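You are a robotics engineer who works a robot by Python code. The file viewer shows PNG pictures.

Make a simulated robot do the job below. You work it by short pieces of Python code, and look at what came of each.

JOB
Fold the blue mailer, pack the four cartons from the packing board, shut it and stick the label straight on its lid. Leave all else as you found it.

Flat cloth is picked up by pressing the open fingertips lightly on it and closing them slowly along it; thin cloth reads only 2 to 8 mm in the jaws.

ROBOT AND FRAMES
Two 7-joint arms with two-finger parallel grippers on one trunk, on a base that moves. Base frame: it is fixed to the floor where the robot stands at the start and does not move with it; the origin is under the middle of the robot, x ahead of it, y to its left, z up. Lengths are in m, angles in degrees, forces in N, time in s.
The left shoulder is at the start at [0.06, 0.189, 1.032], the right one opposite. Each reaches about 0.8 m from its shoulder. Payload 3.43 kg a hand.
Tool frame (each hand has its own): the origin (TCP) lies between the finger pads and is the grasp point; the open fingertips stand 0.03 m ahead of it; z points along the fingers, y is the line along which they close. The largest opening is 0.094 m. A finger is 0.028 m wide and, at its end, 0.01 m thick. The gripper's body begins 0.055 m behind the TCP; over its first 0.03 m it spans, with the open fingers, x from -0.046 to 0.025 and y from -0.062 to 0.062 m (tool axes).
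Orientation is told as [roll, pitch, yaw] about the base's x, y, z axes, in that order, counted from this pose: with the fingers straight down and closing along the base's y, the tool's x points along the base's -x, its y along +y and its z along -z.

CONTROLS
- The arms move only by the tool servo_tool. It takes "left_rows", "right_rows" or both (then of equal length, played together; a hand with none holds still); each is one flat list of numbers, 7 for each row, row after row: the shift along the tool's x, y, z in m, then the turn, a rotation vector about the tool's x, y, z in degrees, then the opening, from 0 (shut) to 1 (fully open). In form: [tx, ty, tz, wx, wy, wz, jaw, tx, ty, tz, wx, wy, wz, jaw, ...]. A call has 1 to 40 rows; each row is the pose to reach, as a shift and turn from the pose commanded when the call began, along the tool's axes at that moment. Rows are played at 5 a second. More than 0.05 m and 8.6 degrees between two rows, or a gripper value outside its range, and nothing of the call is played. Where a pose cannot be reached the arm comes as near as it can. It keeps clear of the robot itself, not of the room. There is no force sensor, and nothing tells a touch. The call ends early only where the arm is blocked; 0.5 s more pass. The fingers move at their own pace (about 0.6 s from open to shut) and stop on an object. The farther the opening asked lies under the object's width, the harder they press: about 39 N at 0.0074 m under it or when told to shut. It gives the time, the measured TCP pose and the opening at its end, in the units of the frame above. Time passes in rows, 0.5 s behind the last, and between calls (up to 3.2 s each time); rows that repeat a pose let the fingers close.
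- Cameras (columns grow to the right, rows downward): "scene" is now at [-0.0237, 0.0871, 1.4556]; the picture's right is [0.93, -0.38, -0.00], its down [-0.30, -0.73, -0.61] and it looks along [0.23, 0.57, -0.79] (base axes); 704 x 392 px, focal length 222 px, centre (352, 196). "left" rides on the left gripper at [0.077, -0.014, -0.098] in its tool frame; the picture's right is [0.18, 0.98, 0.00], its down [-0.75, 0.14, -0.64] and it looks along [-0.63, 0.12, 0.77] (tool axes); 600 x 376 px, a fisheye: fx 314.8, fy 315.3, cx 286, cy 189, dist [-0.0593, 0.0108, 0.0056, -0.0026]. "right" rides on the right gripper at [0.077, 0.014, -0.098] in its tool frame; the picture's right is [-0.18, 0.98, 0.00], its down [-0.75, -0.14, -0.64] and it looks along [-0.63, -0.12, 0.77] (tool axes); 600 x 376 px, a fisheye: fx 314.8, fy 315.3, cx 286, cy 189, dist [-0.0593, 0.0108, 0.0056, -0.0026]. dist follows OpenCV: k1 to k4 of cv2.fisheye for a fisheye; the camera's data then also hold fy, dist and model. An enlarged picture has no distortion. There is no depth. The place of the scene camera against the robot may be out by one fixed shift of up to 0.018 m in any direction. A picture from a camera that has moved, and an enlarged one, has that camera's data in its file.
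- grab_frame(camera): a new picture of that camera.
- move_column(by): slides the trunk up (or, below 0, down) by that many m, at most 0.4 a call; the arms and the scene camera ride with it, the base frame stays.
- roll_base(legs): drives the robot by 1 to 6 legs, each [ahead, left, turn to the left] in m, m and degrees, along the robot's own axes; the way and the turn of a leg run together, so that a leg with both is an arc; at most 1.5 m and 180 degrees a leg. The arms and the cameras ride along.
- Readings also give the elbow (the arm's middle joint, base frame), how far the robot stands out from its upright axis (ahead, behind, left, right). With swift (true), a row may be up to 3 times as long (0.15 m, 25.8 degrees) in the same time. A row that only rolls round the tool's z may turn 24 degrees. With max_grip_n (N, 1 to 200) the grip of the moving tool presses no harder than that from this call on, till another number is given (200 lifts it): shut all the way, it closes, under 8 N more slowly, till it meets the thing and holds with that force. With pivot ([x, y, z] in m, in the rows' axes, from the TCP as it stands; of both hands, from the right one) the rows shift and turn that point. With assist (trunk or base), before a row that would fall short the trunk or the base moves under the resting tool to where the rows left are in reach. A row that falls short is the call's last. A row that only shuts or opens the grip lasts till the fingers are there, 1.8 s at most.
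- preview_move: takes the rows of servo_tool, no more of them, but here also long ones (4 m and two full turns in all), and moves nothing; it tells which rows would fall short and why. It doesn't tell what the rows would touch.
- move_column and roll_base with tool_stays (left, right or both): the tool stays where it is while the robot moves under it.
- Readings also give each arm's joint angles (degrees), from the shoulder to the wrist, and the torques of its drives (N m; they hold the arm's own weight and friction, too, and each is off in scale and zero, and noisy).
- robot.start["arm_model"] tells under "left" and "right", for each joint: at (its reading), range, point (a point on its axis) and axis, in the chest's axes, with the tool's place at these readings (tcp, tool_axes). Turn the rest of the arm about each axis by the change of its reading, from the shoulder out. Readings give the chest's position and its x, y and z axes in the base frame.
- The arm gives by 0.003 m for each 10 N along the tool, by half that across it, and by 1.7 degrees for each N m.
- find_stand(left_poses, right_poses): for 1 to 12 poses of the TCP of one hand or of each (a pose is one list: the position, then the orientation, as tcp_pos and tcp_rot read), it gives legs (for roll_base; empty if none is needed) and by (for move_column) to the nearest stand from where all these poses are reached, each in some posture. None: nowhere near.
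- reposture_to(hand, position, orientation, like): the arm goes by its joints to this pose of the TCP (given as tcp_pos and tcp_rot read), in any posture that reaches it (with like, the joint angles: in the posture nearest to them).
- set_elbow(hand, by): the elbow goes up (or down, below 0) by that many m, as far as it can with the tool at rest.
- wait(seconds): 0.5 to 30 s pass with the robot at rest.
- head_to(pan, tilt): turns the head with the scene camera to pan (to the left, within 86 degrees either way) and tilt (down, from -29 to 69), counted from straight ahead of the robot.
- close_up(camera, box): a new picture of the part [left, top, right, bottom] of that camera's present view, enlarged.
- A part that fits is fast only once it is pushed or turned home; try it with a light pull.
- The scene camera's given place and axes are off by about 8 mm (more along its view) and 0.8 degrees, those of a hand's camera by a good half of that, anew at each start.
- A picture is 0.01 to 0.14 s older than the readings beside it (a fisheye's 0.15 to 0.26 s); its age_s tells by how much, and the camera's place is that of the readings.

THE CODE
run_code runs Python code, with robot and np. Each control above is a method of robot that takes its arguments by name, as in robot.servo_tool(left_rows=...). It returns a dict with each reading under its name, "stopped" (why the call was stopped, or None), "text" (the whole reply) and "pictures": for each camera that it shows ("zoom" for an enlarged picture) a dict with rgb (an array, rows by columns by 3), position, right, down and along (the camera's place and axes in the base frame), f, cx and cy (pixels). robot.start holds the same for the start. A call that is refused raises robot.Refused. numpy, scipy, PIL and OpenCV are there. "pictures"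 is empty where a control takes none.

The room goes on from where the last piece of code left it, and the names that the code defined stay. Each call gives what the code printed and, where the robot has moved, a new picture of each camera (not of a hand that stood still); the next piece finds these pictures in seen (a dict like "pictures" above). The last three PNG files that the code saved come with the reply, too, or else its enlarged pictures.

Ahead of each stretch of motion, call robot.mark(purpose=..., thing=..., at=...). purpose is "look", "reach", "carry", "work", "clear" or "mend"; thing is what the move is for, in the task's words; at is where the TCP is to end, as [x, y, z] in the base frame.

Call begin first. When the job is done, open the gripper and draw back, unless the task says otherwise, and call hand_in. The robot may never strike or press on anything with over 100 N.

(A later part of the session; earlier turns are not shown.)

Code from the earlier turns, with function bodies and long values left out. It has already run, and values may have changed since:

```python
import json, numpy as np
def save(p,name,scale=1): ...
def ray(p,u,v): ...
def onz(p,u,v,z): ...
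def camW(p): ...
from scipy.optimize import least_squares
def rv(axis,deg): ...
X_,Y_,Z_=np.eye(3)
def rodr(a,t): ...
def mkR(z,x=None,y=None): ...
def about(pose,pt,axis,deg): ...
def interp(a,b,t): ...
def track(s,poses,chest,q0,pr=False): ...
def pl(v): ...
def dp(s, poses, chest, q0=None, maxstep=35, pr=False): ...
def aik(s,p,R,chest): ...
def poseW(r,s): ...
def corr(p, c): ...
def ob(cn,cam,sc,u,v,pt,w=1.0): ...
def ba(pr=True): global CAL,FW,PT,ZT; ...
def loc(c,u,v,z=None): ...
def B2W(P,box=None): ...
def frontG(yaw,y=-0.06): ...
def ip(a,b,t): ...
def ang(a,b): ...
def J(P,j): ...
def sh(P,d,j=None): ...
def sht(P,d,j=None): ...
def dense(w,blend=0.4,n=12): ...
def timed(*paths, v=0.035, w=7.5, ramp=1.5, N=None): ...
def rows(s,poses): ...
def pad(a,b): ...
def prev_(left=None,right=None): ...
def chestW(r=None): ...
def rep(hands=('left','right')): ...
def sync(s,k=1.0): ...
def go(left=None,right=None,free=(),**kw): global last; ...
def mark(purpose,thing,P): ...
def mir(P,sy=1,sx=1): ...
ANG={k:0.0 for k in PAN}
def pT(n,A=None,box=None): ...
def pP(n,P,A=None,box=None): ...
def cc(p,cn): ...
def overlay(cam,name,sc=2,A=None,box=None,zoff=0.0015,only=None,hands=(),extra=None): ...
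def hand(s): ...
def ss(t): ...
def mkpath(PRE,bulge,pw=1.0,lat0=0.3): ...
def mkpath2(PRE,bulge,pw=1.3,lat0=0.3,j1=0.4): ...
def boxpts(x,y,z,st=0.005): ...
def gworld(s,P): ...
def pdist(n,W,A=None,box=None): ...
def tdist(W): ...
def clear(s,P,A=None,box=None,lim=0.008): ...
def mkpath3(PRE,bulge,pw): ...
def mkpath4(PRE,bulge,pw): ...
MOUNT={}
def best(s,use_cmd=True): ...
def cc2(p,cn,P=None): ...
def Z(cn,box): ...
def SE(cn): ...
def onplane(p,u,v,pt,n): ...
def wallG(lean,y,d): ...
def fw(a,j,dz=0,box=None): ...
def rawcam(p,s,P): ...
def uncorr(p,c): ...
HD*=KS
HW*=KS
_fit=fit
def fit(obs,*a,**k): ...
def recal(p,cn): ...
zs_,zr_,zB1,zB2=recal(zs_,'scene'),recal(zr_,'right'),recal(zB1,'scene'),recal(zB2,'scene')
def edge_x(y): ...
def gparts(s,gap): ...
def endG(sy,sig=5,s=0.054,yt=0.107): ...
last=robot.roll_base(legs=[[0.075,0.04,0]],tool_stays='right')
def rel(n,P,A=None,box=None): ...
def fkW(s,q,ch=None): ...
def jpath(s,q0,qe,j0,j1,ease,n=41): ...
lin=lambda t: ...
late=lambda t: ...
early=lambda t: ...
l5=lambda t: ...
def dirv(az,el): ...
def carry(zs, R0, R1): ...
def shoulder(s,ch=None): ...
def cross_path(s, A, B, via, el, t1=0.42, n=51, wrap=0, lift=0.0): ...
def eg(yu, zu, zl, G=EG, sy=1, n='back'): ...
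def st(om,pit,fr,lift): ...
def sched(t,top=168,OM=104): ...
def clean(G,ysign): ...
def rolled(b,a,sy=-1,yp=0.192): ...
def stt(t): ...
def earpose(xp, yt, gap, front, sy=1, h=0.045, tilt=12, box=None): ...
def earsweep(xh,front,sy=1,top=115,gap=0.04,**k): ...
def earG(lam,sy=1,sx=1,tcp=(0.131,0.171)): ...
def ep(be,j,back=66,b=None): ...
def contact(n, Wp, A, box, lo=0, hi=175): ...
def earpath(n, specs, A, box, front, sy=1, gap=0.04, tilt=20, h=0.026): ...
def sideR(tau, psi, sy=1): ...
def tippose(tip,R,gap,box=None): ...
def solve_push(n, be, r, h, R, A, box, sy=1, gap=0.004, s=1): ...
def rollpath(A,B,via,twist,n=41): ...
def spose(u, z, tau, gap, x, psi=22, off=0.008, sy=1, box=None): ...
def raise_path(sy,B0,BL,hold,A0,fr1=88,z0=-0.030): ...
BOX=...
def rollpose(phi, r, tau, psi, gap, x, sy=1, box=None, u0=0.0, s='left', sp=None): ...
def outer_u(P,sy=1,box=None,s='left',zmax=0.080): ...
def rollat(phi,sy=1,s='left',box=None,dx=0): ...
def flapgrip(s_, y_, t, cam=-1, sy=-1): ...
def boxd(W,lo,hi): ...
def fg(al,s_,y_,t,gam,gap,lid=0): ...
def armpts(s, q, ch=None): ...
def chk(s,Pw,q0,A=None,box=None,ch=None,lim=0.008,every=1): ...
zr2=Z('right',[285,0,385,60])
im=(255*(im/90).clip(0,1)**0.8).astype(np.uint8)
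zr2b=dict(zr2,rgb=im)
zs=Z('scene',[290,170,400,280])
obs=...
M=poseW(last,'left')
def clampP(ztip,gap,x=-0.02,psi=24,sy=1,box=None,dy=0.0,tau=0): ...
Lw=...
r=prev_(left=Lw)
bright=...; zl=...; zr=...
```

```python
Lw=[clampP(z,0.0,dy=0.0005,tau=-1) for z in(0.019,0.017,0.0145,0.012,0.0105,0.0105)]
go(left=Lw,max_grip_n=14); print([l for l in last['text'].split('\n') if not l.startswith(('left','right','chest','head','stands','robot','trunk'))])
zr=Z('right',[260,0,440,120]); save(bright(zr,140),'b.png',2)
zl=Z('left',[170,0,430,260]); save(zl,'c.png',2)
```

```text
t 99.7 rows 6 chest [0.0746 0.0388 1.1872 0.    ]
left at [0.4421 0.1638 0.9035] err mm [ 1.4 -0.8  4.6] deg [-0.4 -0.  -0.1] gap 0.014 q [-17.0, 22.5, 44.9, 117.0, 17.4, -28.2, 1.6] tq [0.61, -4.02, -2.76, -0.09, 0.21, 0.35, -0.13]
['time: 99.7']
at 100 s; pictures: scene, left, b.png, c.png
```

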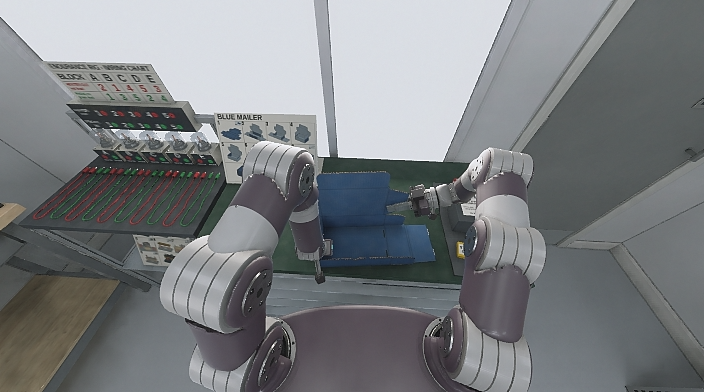

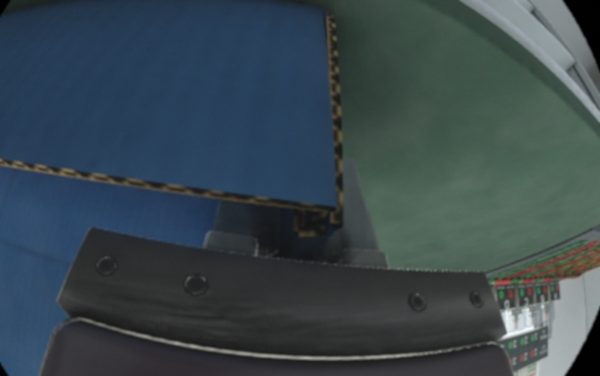

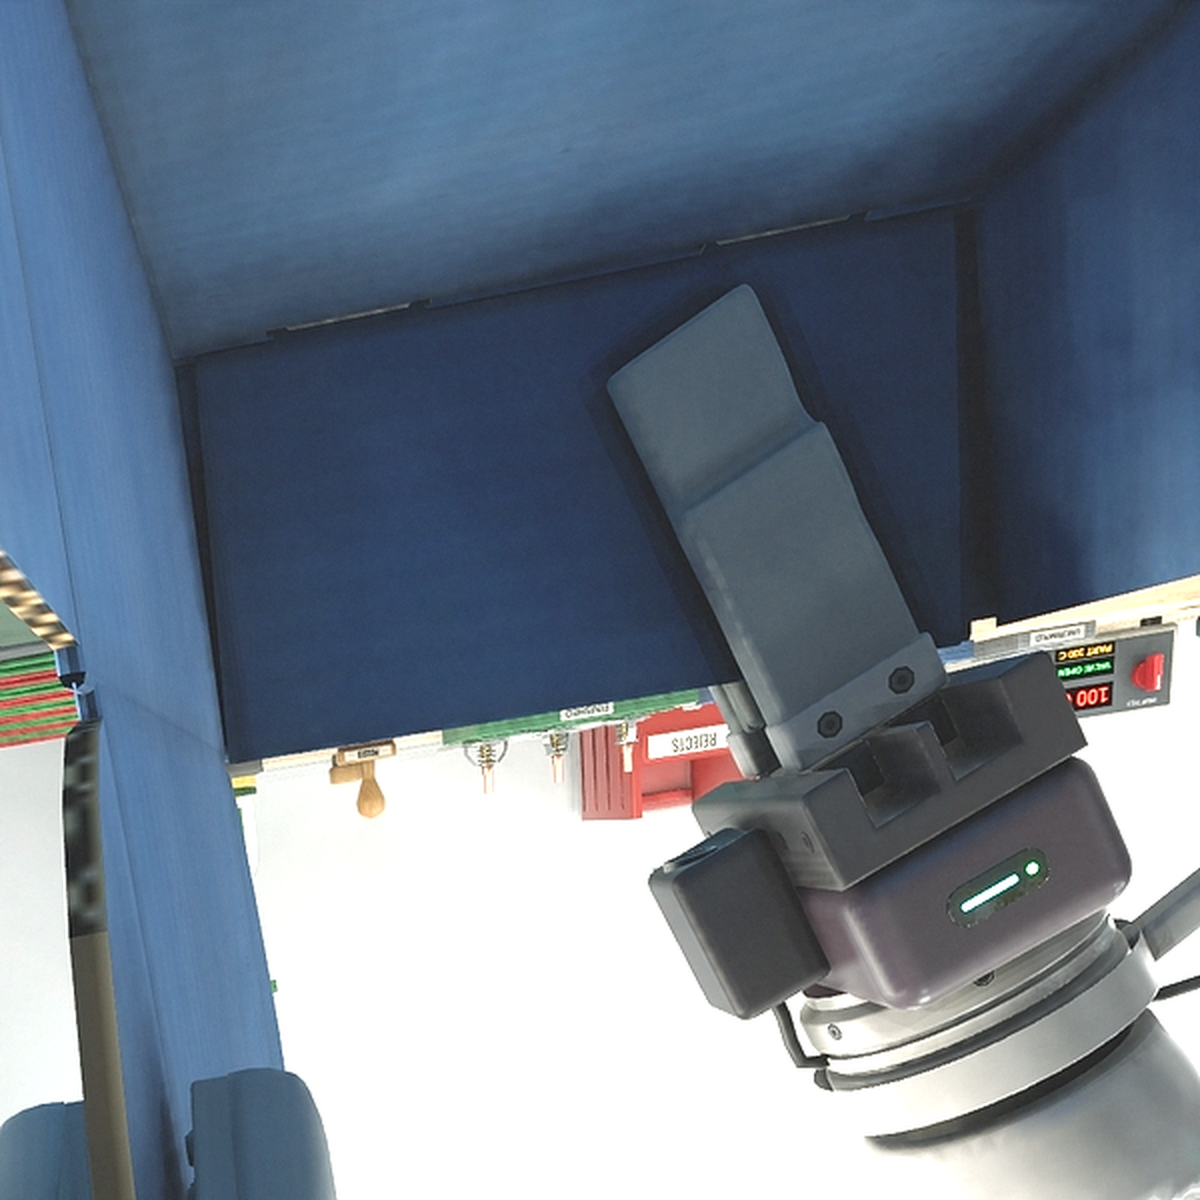

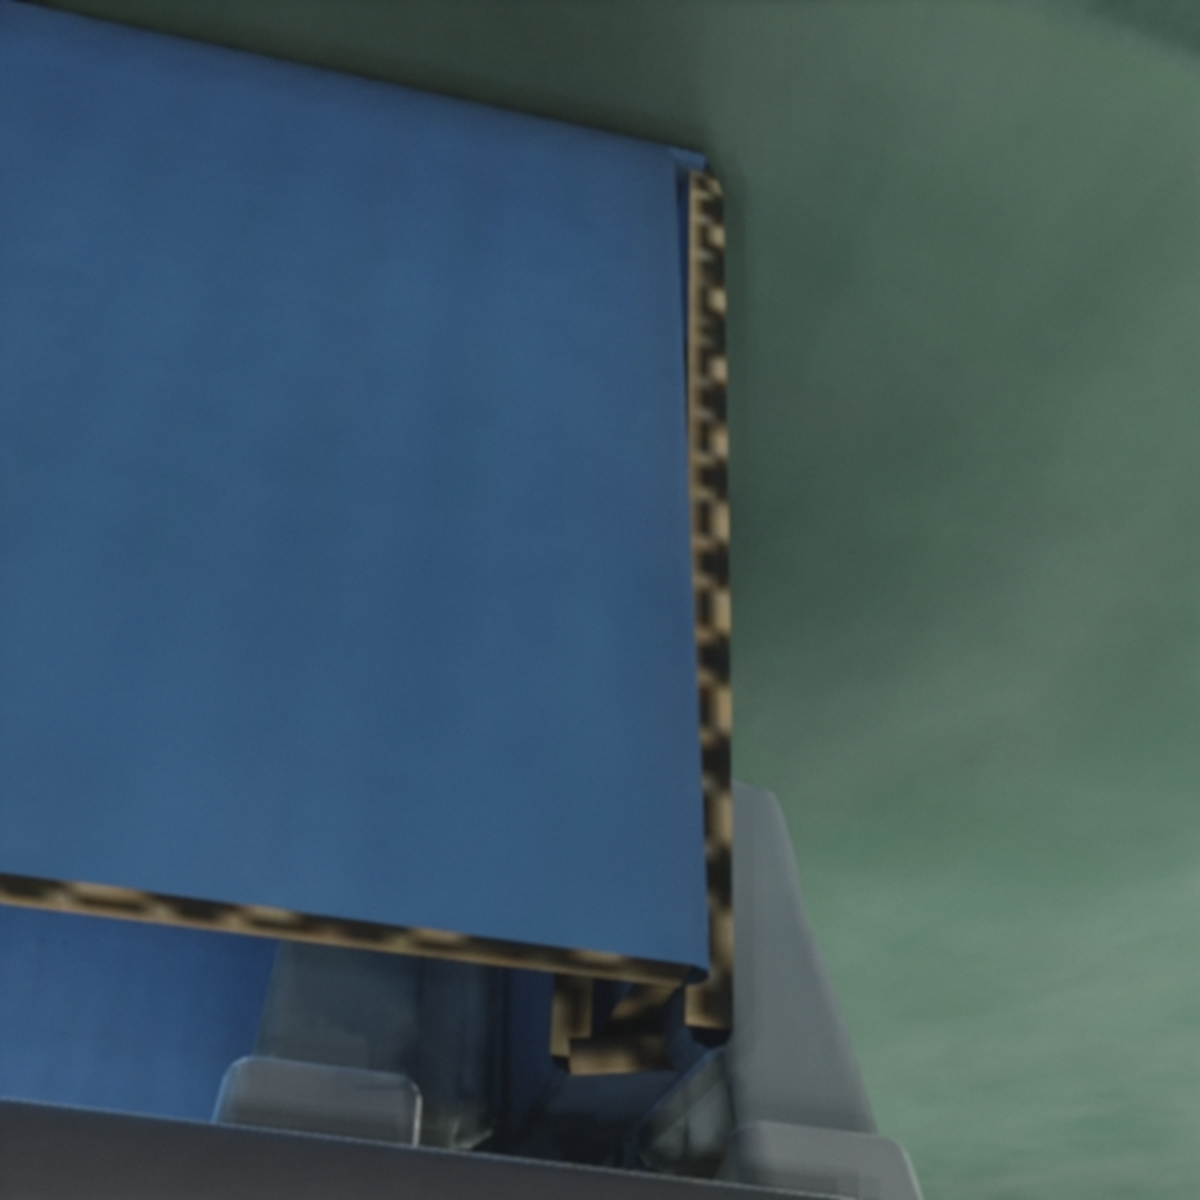

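```python
print(last['text'])
zr2=Z('right',[295,15,395,45]); save(bright(zr2,110),'a.png',2)
zr3=Z('right',[285,10,345,50]); save(bright(zr3,110),'b.png',2)
```

```text
time: 99.7
left_tcp_pos: [0.2096, 0.8389, 0.9035]
left_tcp_rot: [0.7, -24.0, 28.2]
left_finger_gap: 0.014
left_joint angles: [-17.0, 22.5, 44.9, 117.0, 17.4, -28.2, 1.6]
left_joint torques: [0.61, -4.02, -2.76, -0.09, 0.21, 0.35, -0.13]
left_elbow: [0.1206, 0.7965, 1.3656]
right_tcp_pos: [0.4309, 0.6575, 0.9963]
right_tcp_rot: [-4.8, -70.1, 121.6]
right_finger_gap: 0.0066
right_joint angles: [18.5, 58.6, 10.5, 85.0, -114.8, -79.7, 23.2]
right_joint torques: [-0.73, -12.81, -4.45, -0.78, -0.23, -0.68, 0.01]
right_elbow: [0.3662, 0.4641, 1.2952]
left joints allow a turn about the tool's z of: [170.0, -210.0]
trunk travel left (down, up): [-0.761, 0.229]
robot x, y, heading: [-0.0672, 0.563, 26.7]
stands out: [0.532, 0.256, 0.269, 0.381]
chest position: [-0.0626, 0.5621, 1.1872]
chest axes: [[0.8933, 0.4495, -0.0003], [-0.4495, 0.8933, 0.0012], [0.0008, -0.001, 1.0]]
head pan, tilt: [0.0, 50.0]
at 100 s; pictures: a.png, b.png
```

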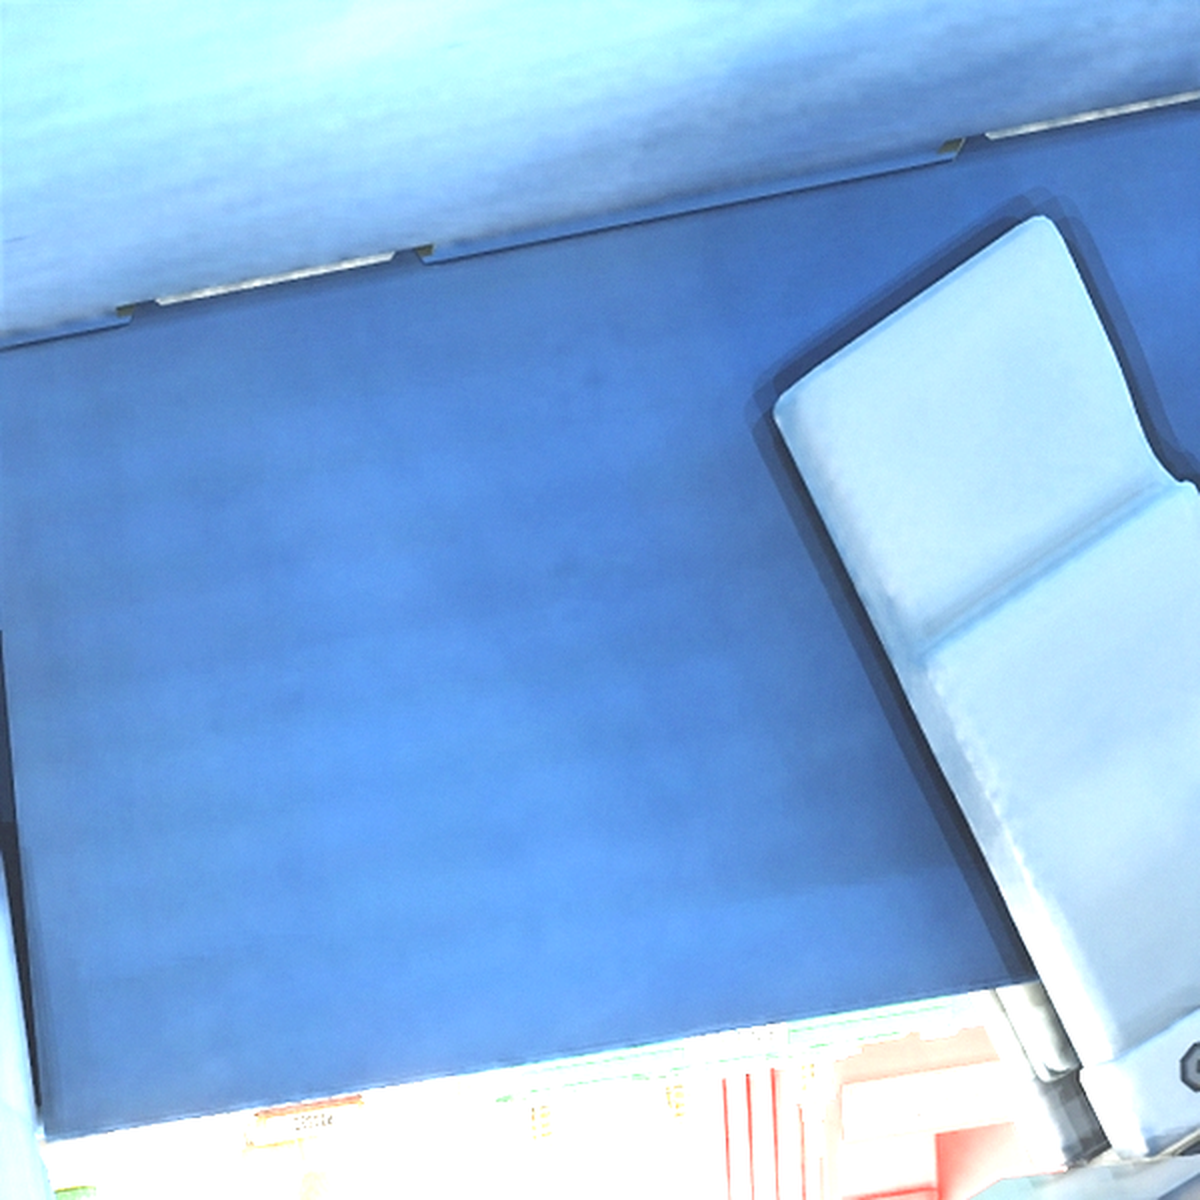

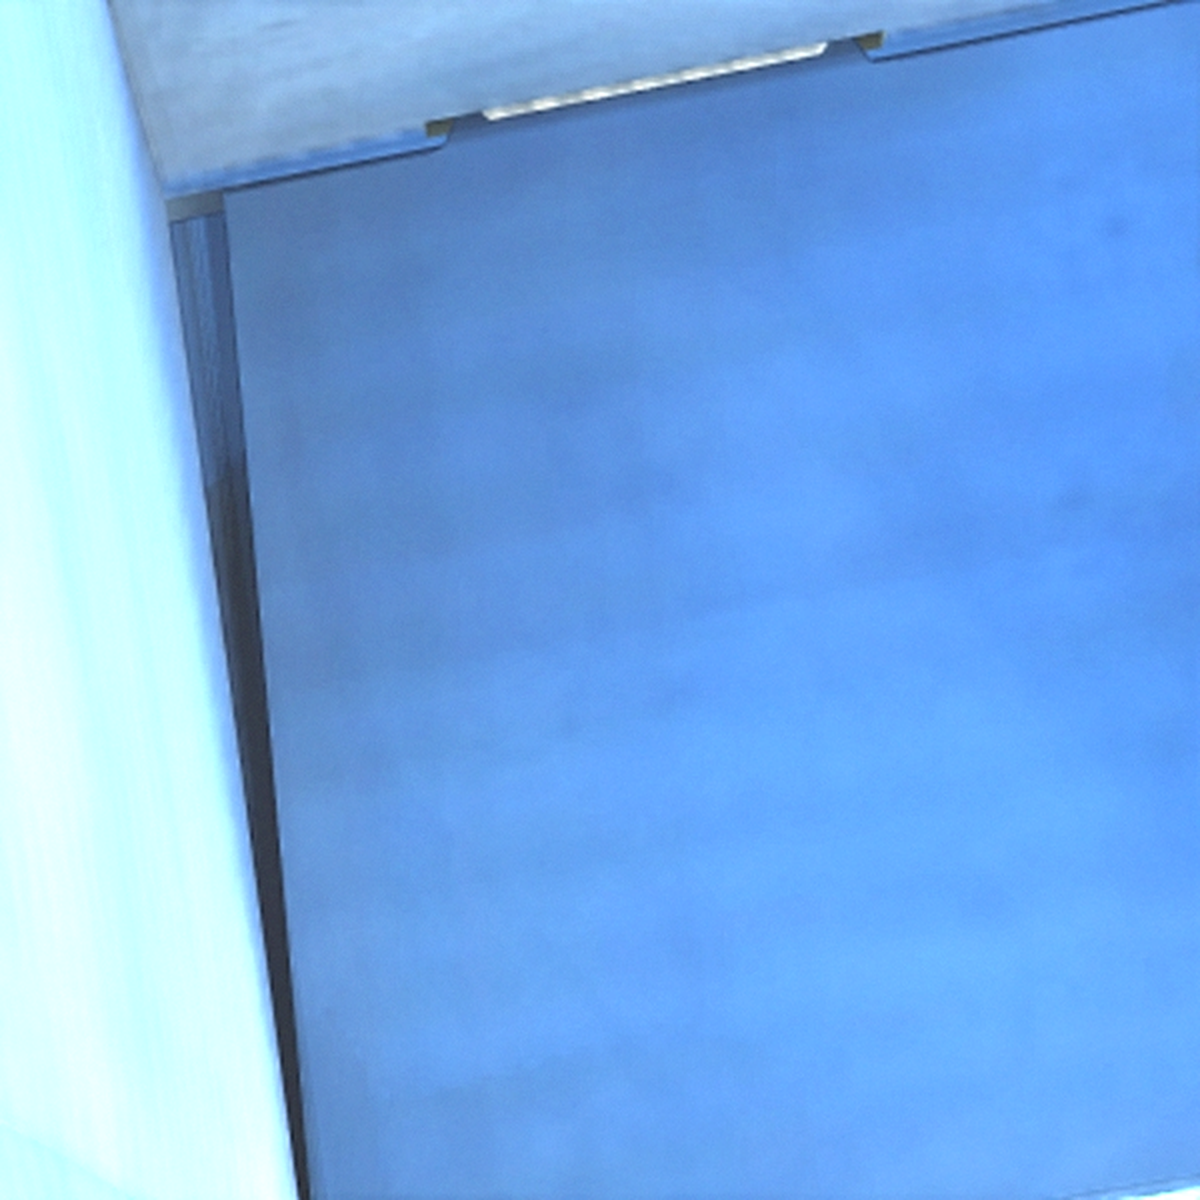

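```python
Lw=[clampP(z,0.0,dy=0.0005,tau=-1) for z in(0.008,0.0055,0.0045)]
go(left=Lw); print([l for l in last['text'].split('\n') if not l.startswith(('left','right','chest','head','stands','robot','trunk'))])
zr=Z('right',[260,0,440,120]); save(bright(zr,140),'a.png',2)
zr3=Z('right',[285,10,345,50]); save(bright(zr3,110),'b.png',2)
zl=Z('left',[170,0,430,260]); save(zl,'c.png',2)
```

```text
t 100.5 rows 3 chest [0.0747 0.0388 1.1874 0.    ]
left at [0.4409 0.1648 0.9013] err mm [0.1 0.2 8.4] deg [-0.2  0.3 -0. ] gap 0.0139 q [-16.9, 23.3, 45.0, 116.4, 17.3, -28.2, 1.7] tq [-0.15, -2.16, -0.91, 0.63, 0.01, 1.08, -0.21]
['time: 100.5']
at 100 s; pictures: scene, left, a.png, b.png, c.png
```

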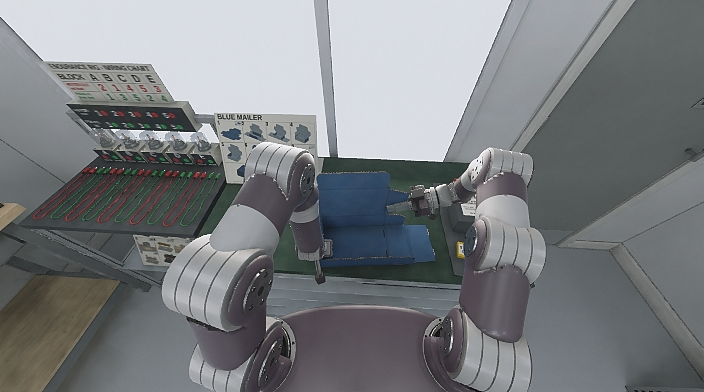

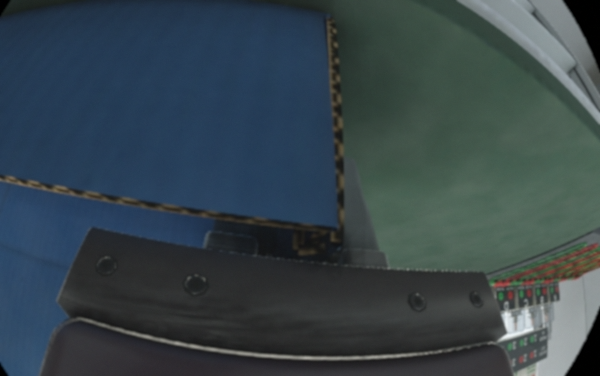

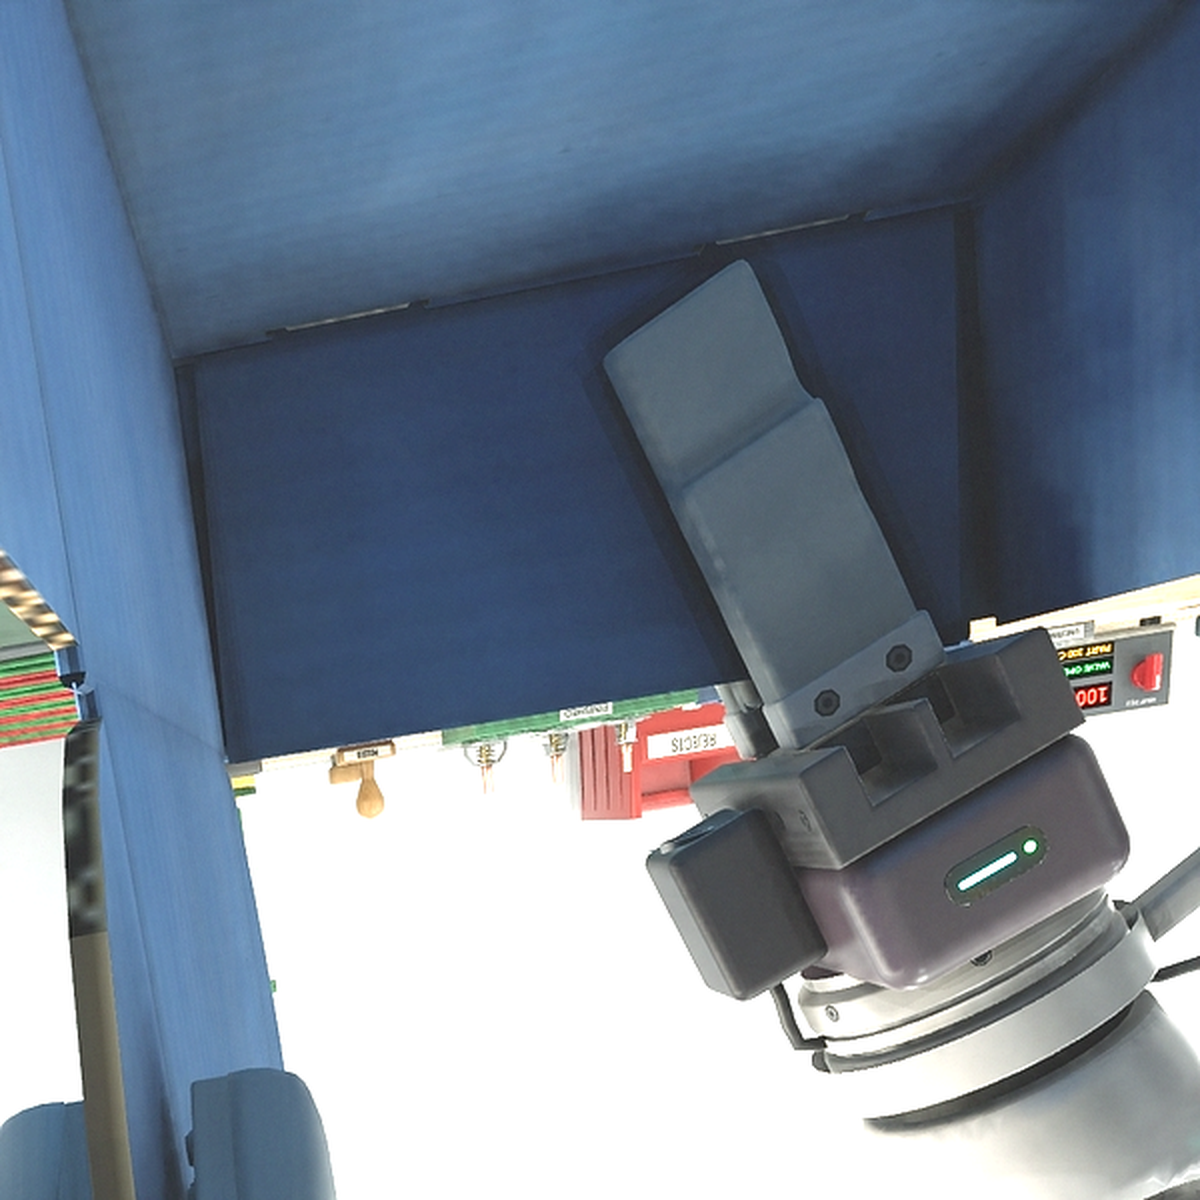

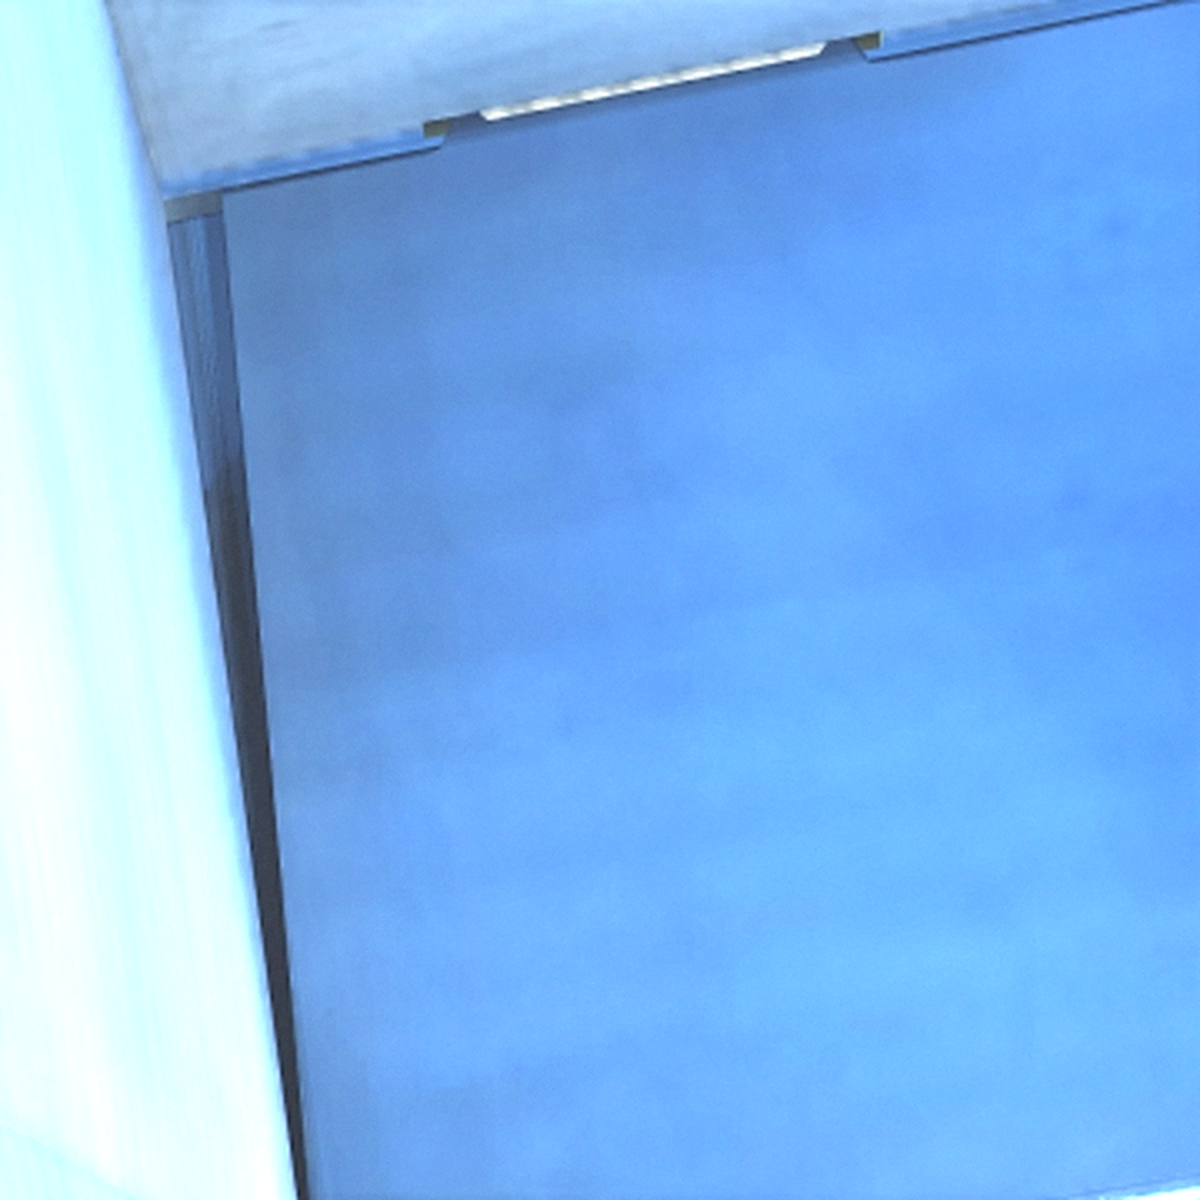

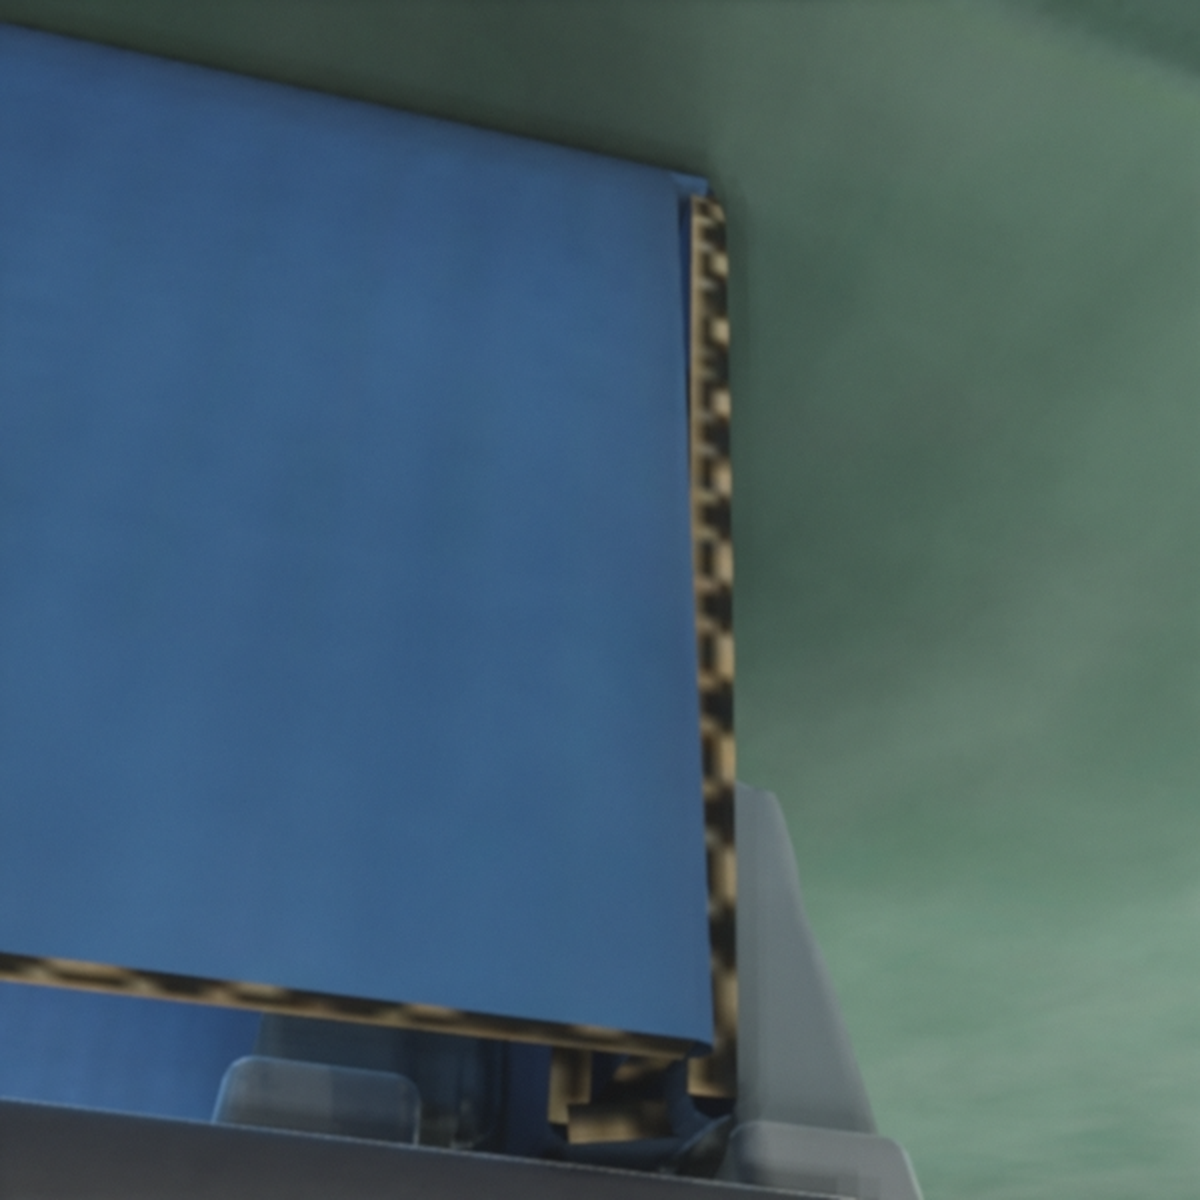

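```python
save(zB1,'a.png',2); save(zB2,'b.png',2)
print(zB1['position'],zB2['position'], np.asarray(zB1['rgb']).shape)
z3=Z('scene',[430,150,520,290]); save(z3,'c.png',2)
```

```text
[0.0285 0.0138 1.6045] [0.0285 0.0138 1.6045] (392, 704, 3)
at 100 s; pictures: a.png, b.png, c.png
```

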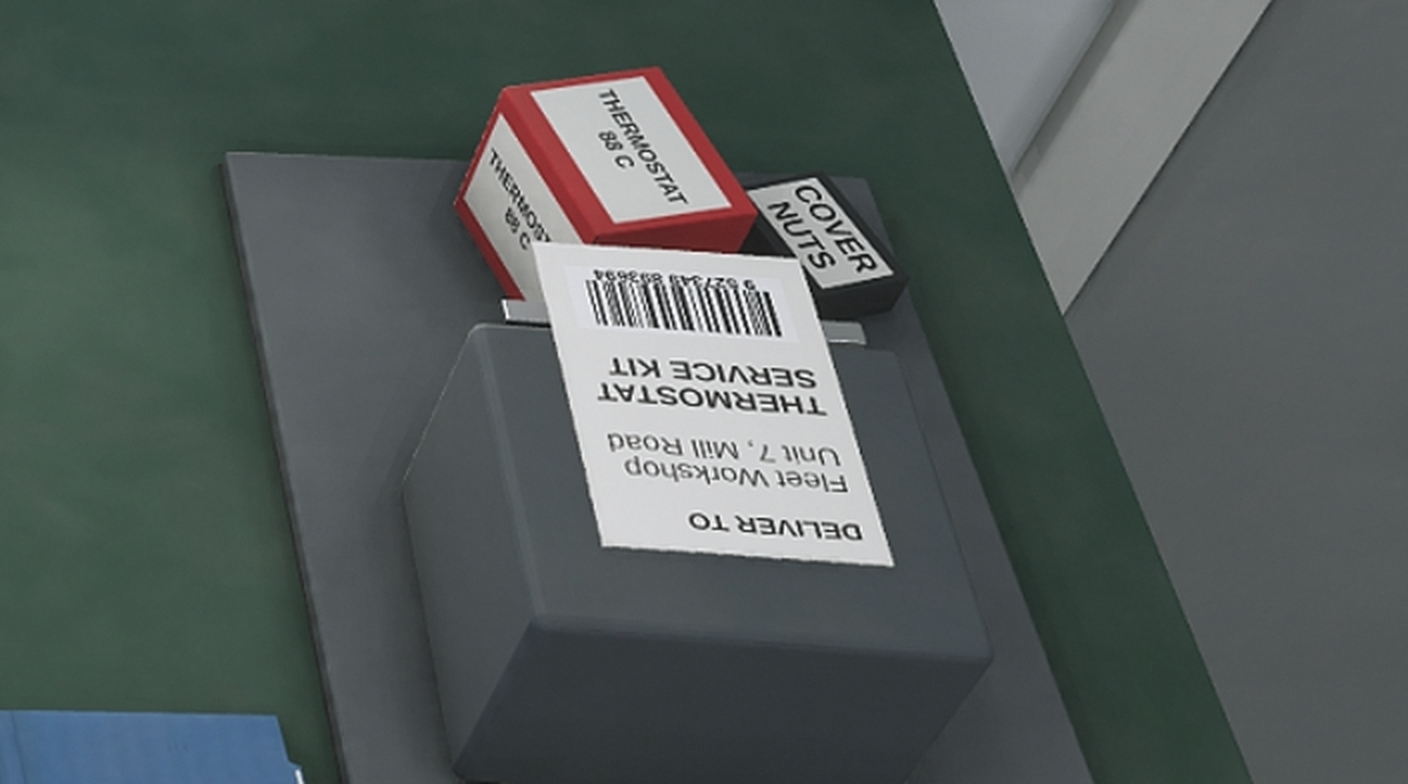

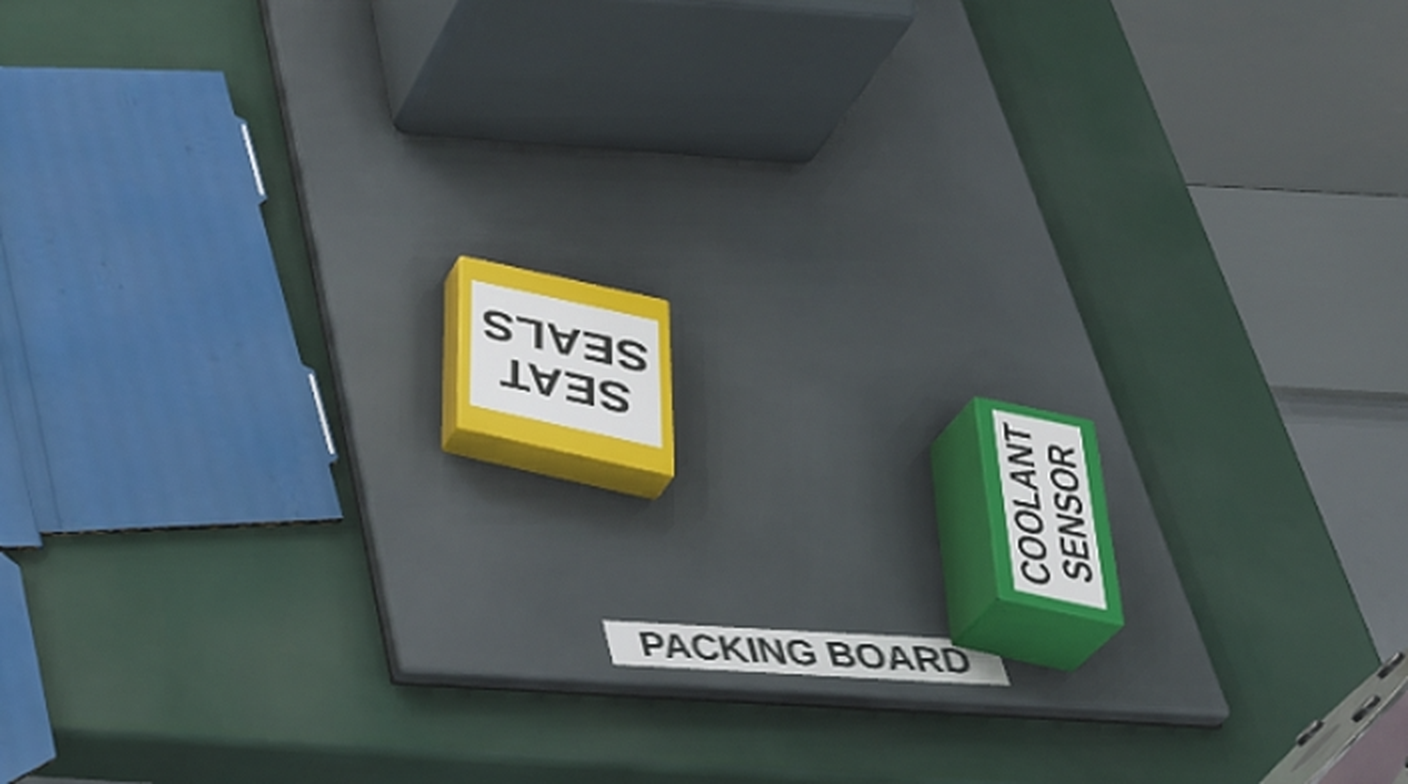

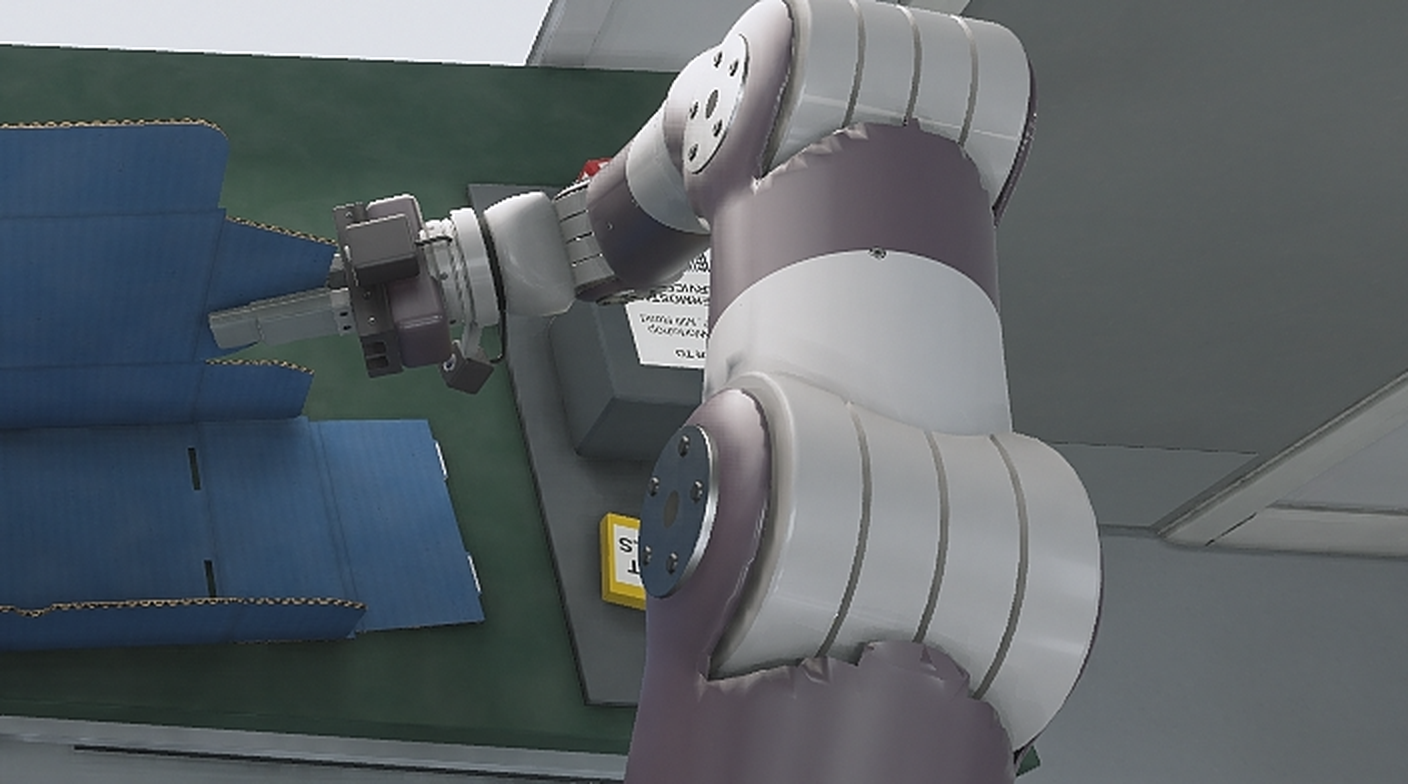

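```python
ZBD=0.866
def cpts(o):
    cx,cy,yaw,L,Wd,H,z0=o; R=rv(Z_,yaw)
    return lambda sx,sy,sz: np.array([cx,cy,z0])+R@np.array([sx*L/2,sy*Wd/2,sz*H])
def fitc(obs,x0,z0=None,pr=True):
    def un(x): return list(x[:6])+[x[6] if z0 is None else z0]
    def res(x):
        f=cpts(un(x)); o=[]
        for cam,sc,u,v,c in obs:
            X=f(*c); oo,d=ray(cam,u/sc,v/sc); o.append(((X-oo)-d*((X-oo)@d))*1e3)
        return np.r_[np.concatenate(o),(x-xx)*np.array([5,5,0.01,5,5,5,20][:len(x)])]
    xx=np.array(list(x0)+([ZBD] if z0 is None else []),float)
    s=least_squares(res,xx,x_scale=np.array([.001,.001,1,.001,.001,.001,.001][:len(xx)])); o=un(s.x)
    if pr: print(np.round(o,4),np.linalg.norm(res(s.x)[:3*len(obs)].reshape(-1,3),axis=1).round(1))
    return o
OBS={}
OBS['yellow']=[(zB2,2,461,255,(1,1,1)),(zB2,2,669,300,(1,-1,1)),(zB2,2,675,478,(-1,-1,1)),(zB2,2,458,426,(-1,1,1)),(zB2,2,443,450,(-1,1,0)),(zB2,2,656,499,(-1,-1,0)),(zB2,2,446,280,(1,1,0))]
OBS['green']=[(zB2,2,976,397,(1,1,1)),(zB2,2,1092,420,(1,-1,1)),(zB2,2,1124,625,(-1,-1,1)),(zB2,2,999,598,(-1,1,1)),(zB2,2,953,641,(-1,1,0)),(zB2,2,1072,671,(-1,-1,0)),(zB2,2,932,445,(1,1,0))]
OBS['disp']=[(zB2,2,393,131,(-1,1,0)),(zB2,2,813,164,(-1,-1,0)),(zB1,2,535,626,(-1,1,1)),(zB1,2,995,660,(-1,-1,1)),(zB1,2,474,322,(1,1,1)),(zB1,2,897,349,(1,-1,1)),(zB1,2,402,485,(1,1,0))]
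OBS['red']=[(zB1,2,502,86,(1,1,1)),(zB1,2,659,67,(1,-1,1)),(zB1,2,757,213,(-1,-1,1)),(zB1,2,591,237,(-1,1,1)),(zB1,2,456,207,(1,1,0))]
OBS['black']=[(zB1,2,827,174,(1,-1,1)),(zB1,2,908,277,(-1,-1,1)),(zB1,2,891,308,(-1,-1,0)),(zB1,2,738,189,(1,1,1))]
OBJ={}
for k,x0 in dict(yellow=(.44,-.35,-10,.05,.05,.02),green=(.4,-.46,-5,.06,.03,.03),disp=(.57,-.39,-4,.1,.1,.09),red=(.72,-.39,10,.06,.04,.05),black=(.71,-.47,10,.04,.03,.02)).items():
    print(k,end=' '); OBJ[k]=fitc(OBS[k],x0,ZBD)
for cam,u,v in[(zB2,397,677),(zB2,1228,712),(zB1,225,152),(zB1,866,178)]: print(onz(cam,u/2,v/2,ZBD).round(4))
print(onz(zB2,393/2,684/2,0.86).round(4))
zt=ZBD+OBJ['disp'][5]
for u,v in[(531,241),(801,258),(894,567),(603,546),(502,299),(862,323)]: print(onz(zB1,u/2,v/2,zt+0.001).round(4))
```

```text
yellow [  0.4458  -0.3513 -15.5003   0.0557   0.0555   0.013    0.866 ] [0.  0.1 0.5 0.3 0.2 0.1 0.2]
green [  0.3952  -0.4565 -14.6942   0.0593   0.0291   0.0264   0.866 ] [0.2 0.3 0.4 0.1 0.6 0.4 0. ]
disp [ 0.5784 -0.3937 -5.5417  0.1087  0.1182  0.0717  0.866 ] [0.6 0.6 0.2 0.5 0.3 0.6 0.7]
red [ 0.7274 -0.4157  9.3739  0.0653  0.0524  0.0528  0.866 ] [0.4 0.4 0.4 0.8 1. ]
black [ 0.7291 -0.4914 13.0226  0.0474  0.0318  0.0139  0.866 ] [0.2 0.2 0.2 0.1]
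[ 0.3615 -0.2888  0.866 ]
[ 0.3512 -0.4982  0.866 ]
[ 0.7807 -0.3152  0.866 ]
[ 0.7676 -0.5235  0.866 ]
[ 0.3623 -0.2898  0.86  ]
[ 0.6694 -0.3646  0.9387]
[ 0.6622 -0.441   0.9387]
[ 0.5484 -0.43    0.9387]
[ 0.5559 -0.3543  0.9387]
[ 0.6464 -0.3502  0.9387]
[ 0.6366 -0.4504  0.9387]
at 100 s; pictures: none, as the robot has not moved
```

```python
g=robot.grab_frame(camera='left'); print([k for k in g.keys()]); 
if 'left_tcp_pos' in g: print(poseW(g,'left')[0],poseW(last,'left')[0],g['left_finger_gap'],g['left_joint torques'])
LAB=[0.609,-0.3975,-5.3,0.114,0.0765,0.002,0.938]
OBJ['label']=LAB; OBJ['board']=[0.565,-0.4065,-3.5,0.42,0.21,0.006,0.86]
def obd(W,names=None):
    o={}
    for k,(cx,cy,yaw,L,Wd,H,z0) in OBJ.items():
        if names and k not in names: continue
        Lc=(W-np.array([cx,cy,z0]))@rv(Z_,yaw); o[k]=boxd(Lc,(-L/2,-Wd/2,0),(L/2,Wd/2,H)).min()
    return o
def chk(s,Pw,q0,A=None,box=None,ch=None,lim=0.008,every=1,olim=0.025,skip=()):
    n,path=dp(s,Pw,ch if ch is not None else chestW(),q0); print('reach',n,'of',len(Pw))
    for i,P in enumerate(Pw):
        G=gworld(s,P); a=A[i] if isinstance(A,list) else A; b=box[i] if isinstance(box,list) else box
        c=clear(s,P,a,b,lim); ob=' '.join('%s~%s:%.0f'%(k,n_,d*1e3) for k,W in G.items() for n_,d in obd(W).items() if d<olim and n_ not in skip)
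        if i%every==0 or i==len(Pw)-1 or (every<50 and (c or ob) and False): print(i,P[0].round(3),round(P[2],2),path[i].round().astype(int).tolist() if i<n else None,c,ob)
    return path
def Rgt(gam,t,rho,sy=-1):
    # fingers inward, azimuth gam toward +x, t below level; rho 0: camera below, 90: camera toward me
    z=np.array([np.sin(np.radians(gam))*np.cos(np.radians(t)),-sy*np.cos(np.radians(gam))*np.cos(np.radians(t)),-np.sin(np.radians(t))])
    R=mkR(z,x=-Z_); 
    return R@rv(Z_,-sy*rho*(1 if (R[:,1]@X_)*(-sy)<0 else -1))
print(Rgt(0,40,0).round(2),Rgt(0,40,90).round(2),sideR(50,0,-1).round(2))
def push(n,be,r,h,R,A,box,gap=0.005,s='right',soft=0.0015):
    # closed tips hold panel n (an ear) at angle be; touch at radius r, h up the wall
    A=dict(A,**{n:be}); t,Rn=pT(n,A,box); sx=-1 if n[0]=='f' else 1; sy=1 if n[-1]=='L' else -1
    c=t+Rn@np.array([sx*(HD+h),sy*(0.1198+r),-0.0012]); Rw=box[1]@R
    F=np.vstack([gparts(s,gap)[k] for k in('f+','f-')]); F=F[F[:,2]>0.015]; Fw=F@Rw.T; e=Fw@Rn[:,2]
    w=np.exp((e-e.max())/soft)*np.exp((F[:,2]-0.03)/0.003); sel=(Fw*w[:,None]).sum(0)/w.sum(); sel=sel+Rn[:,2]*(e.max()-sel@Rn[:,2])
    return (c-sel,Rw,gap/0.094)
```

```text
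['stopped', 'text', 'taken', 'pictures']
[[ 0.   -1.    0.  ]
 [-0.64  0.    0.77]
 [-0.77  0.   -0.64]] [[-1.   -0.    0.  ]
 [-0.    0.64  0.77]
 [-0.    0.77 -0.64]] [[-1.    0.    0.  ]
 [ 0.    0.64  0.77]
 [ 0.    0.77 -0.64]]
at 100 s; pictures: none, as the robot has not moved
```

```python
def poseFromCam(s):
    c=camW(robot.grab_frame(camera=s)['pictures'][s]); Ac=np.stack([c['right'],c['down'],c['along']],1); R=Ac@MOUNT[s][1].T
    return (c['position']-R@MOUNT[s][0],R)
Mc=poseFromCam('left'); Ml=poseW(last,'left'); print(Mc[0],Ml[0],ang(Mc,Ml))
Mr=poseFromCam('right'); print(Mr[0],poseW(last,'right')[0])
zs=Z('scene',[290,170,400,280]); zl=Z('left',[170,0,430,260]); ANG.update(spL=88,inL=92,outL=90)
overlay(zs,'a.png',2,only=['bottom','front','back','inR','outR','beR','feR']); overlay(zl,'b.png',2,only=['front','outL','spL','inL'],zoff=0)
```

```text
[0.4358 0.1633 0.904 ] [0.4409 0.1648 0.9013] 0.47874847054622
[ 0.5562 -0.0956  1.0013] [ 0.5583 -0.0977  0.9963]
at 100 s; pictures: a.png, b.png
```

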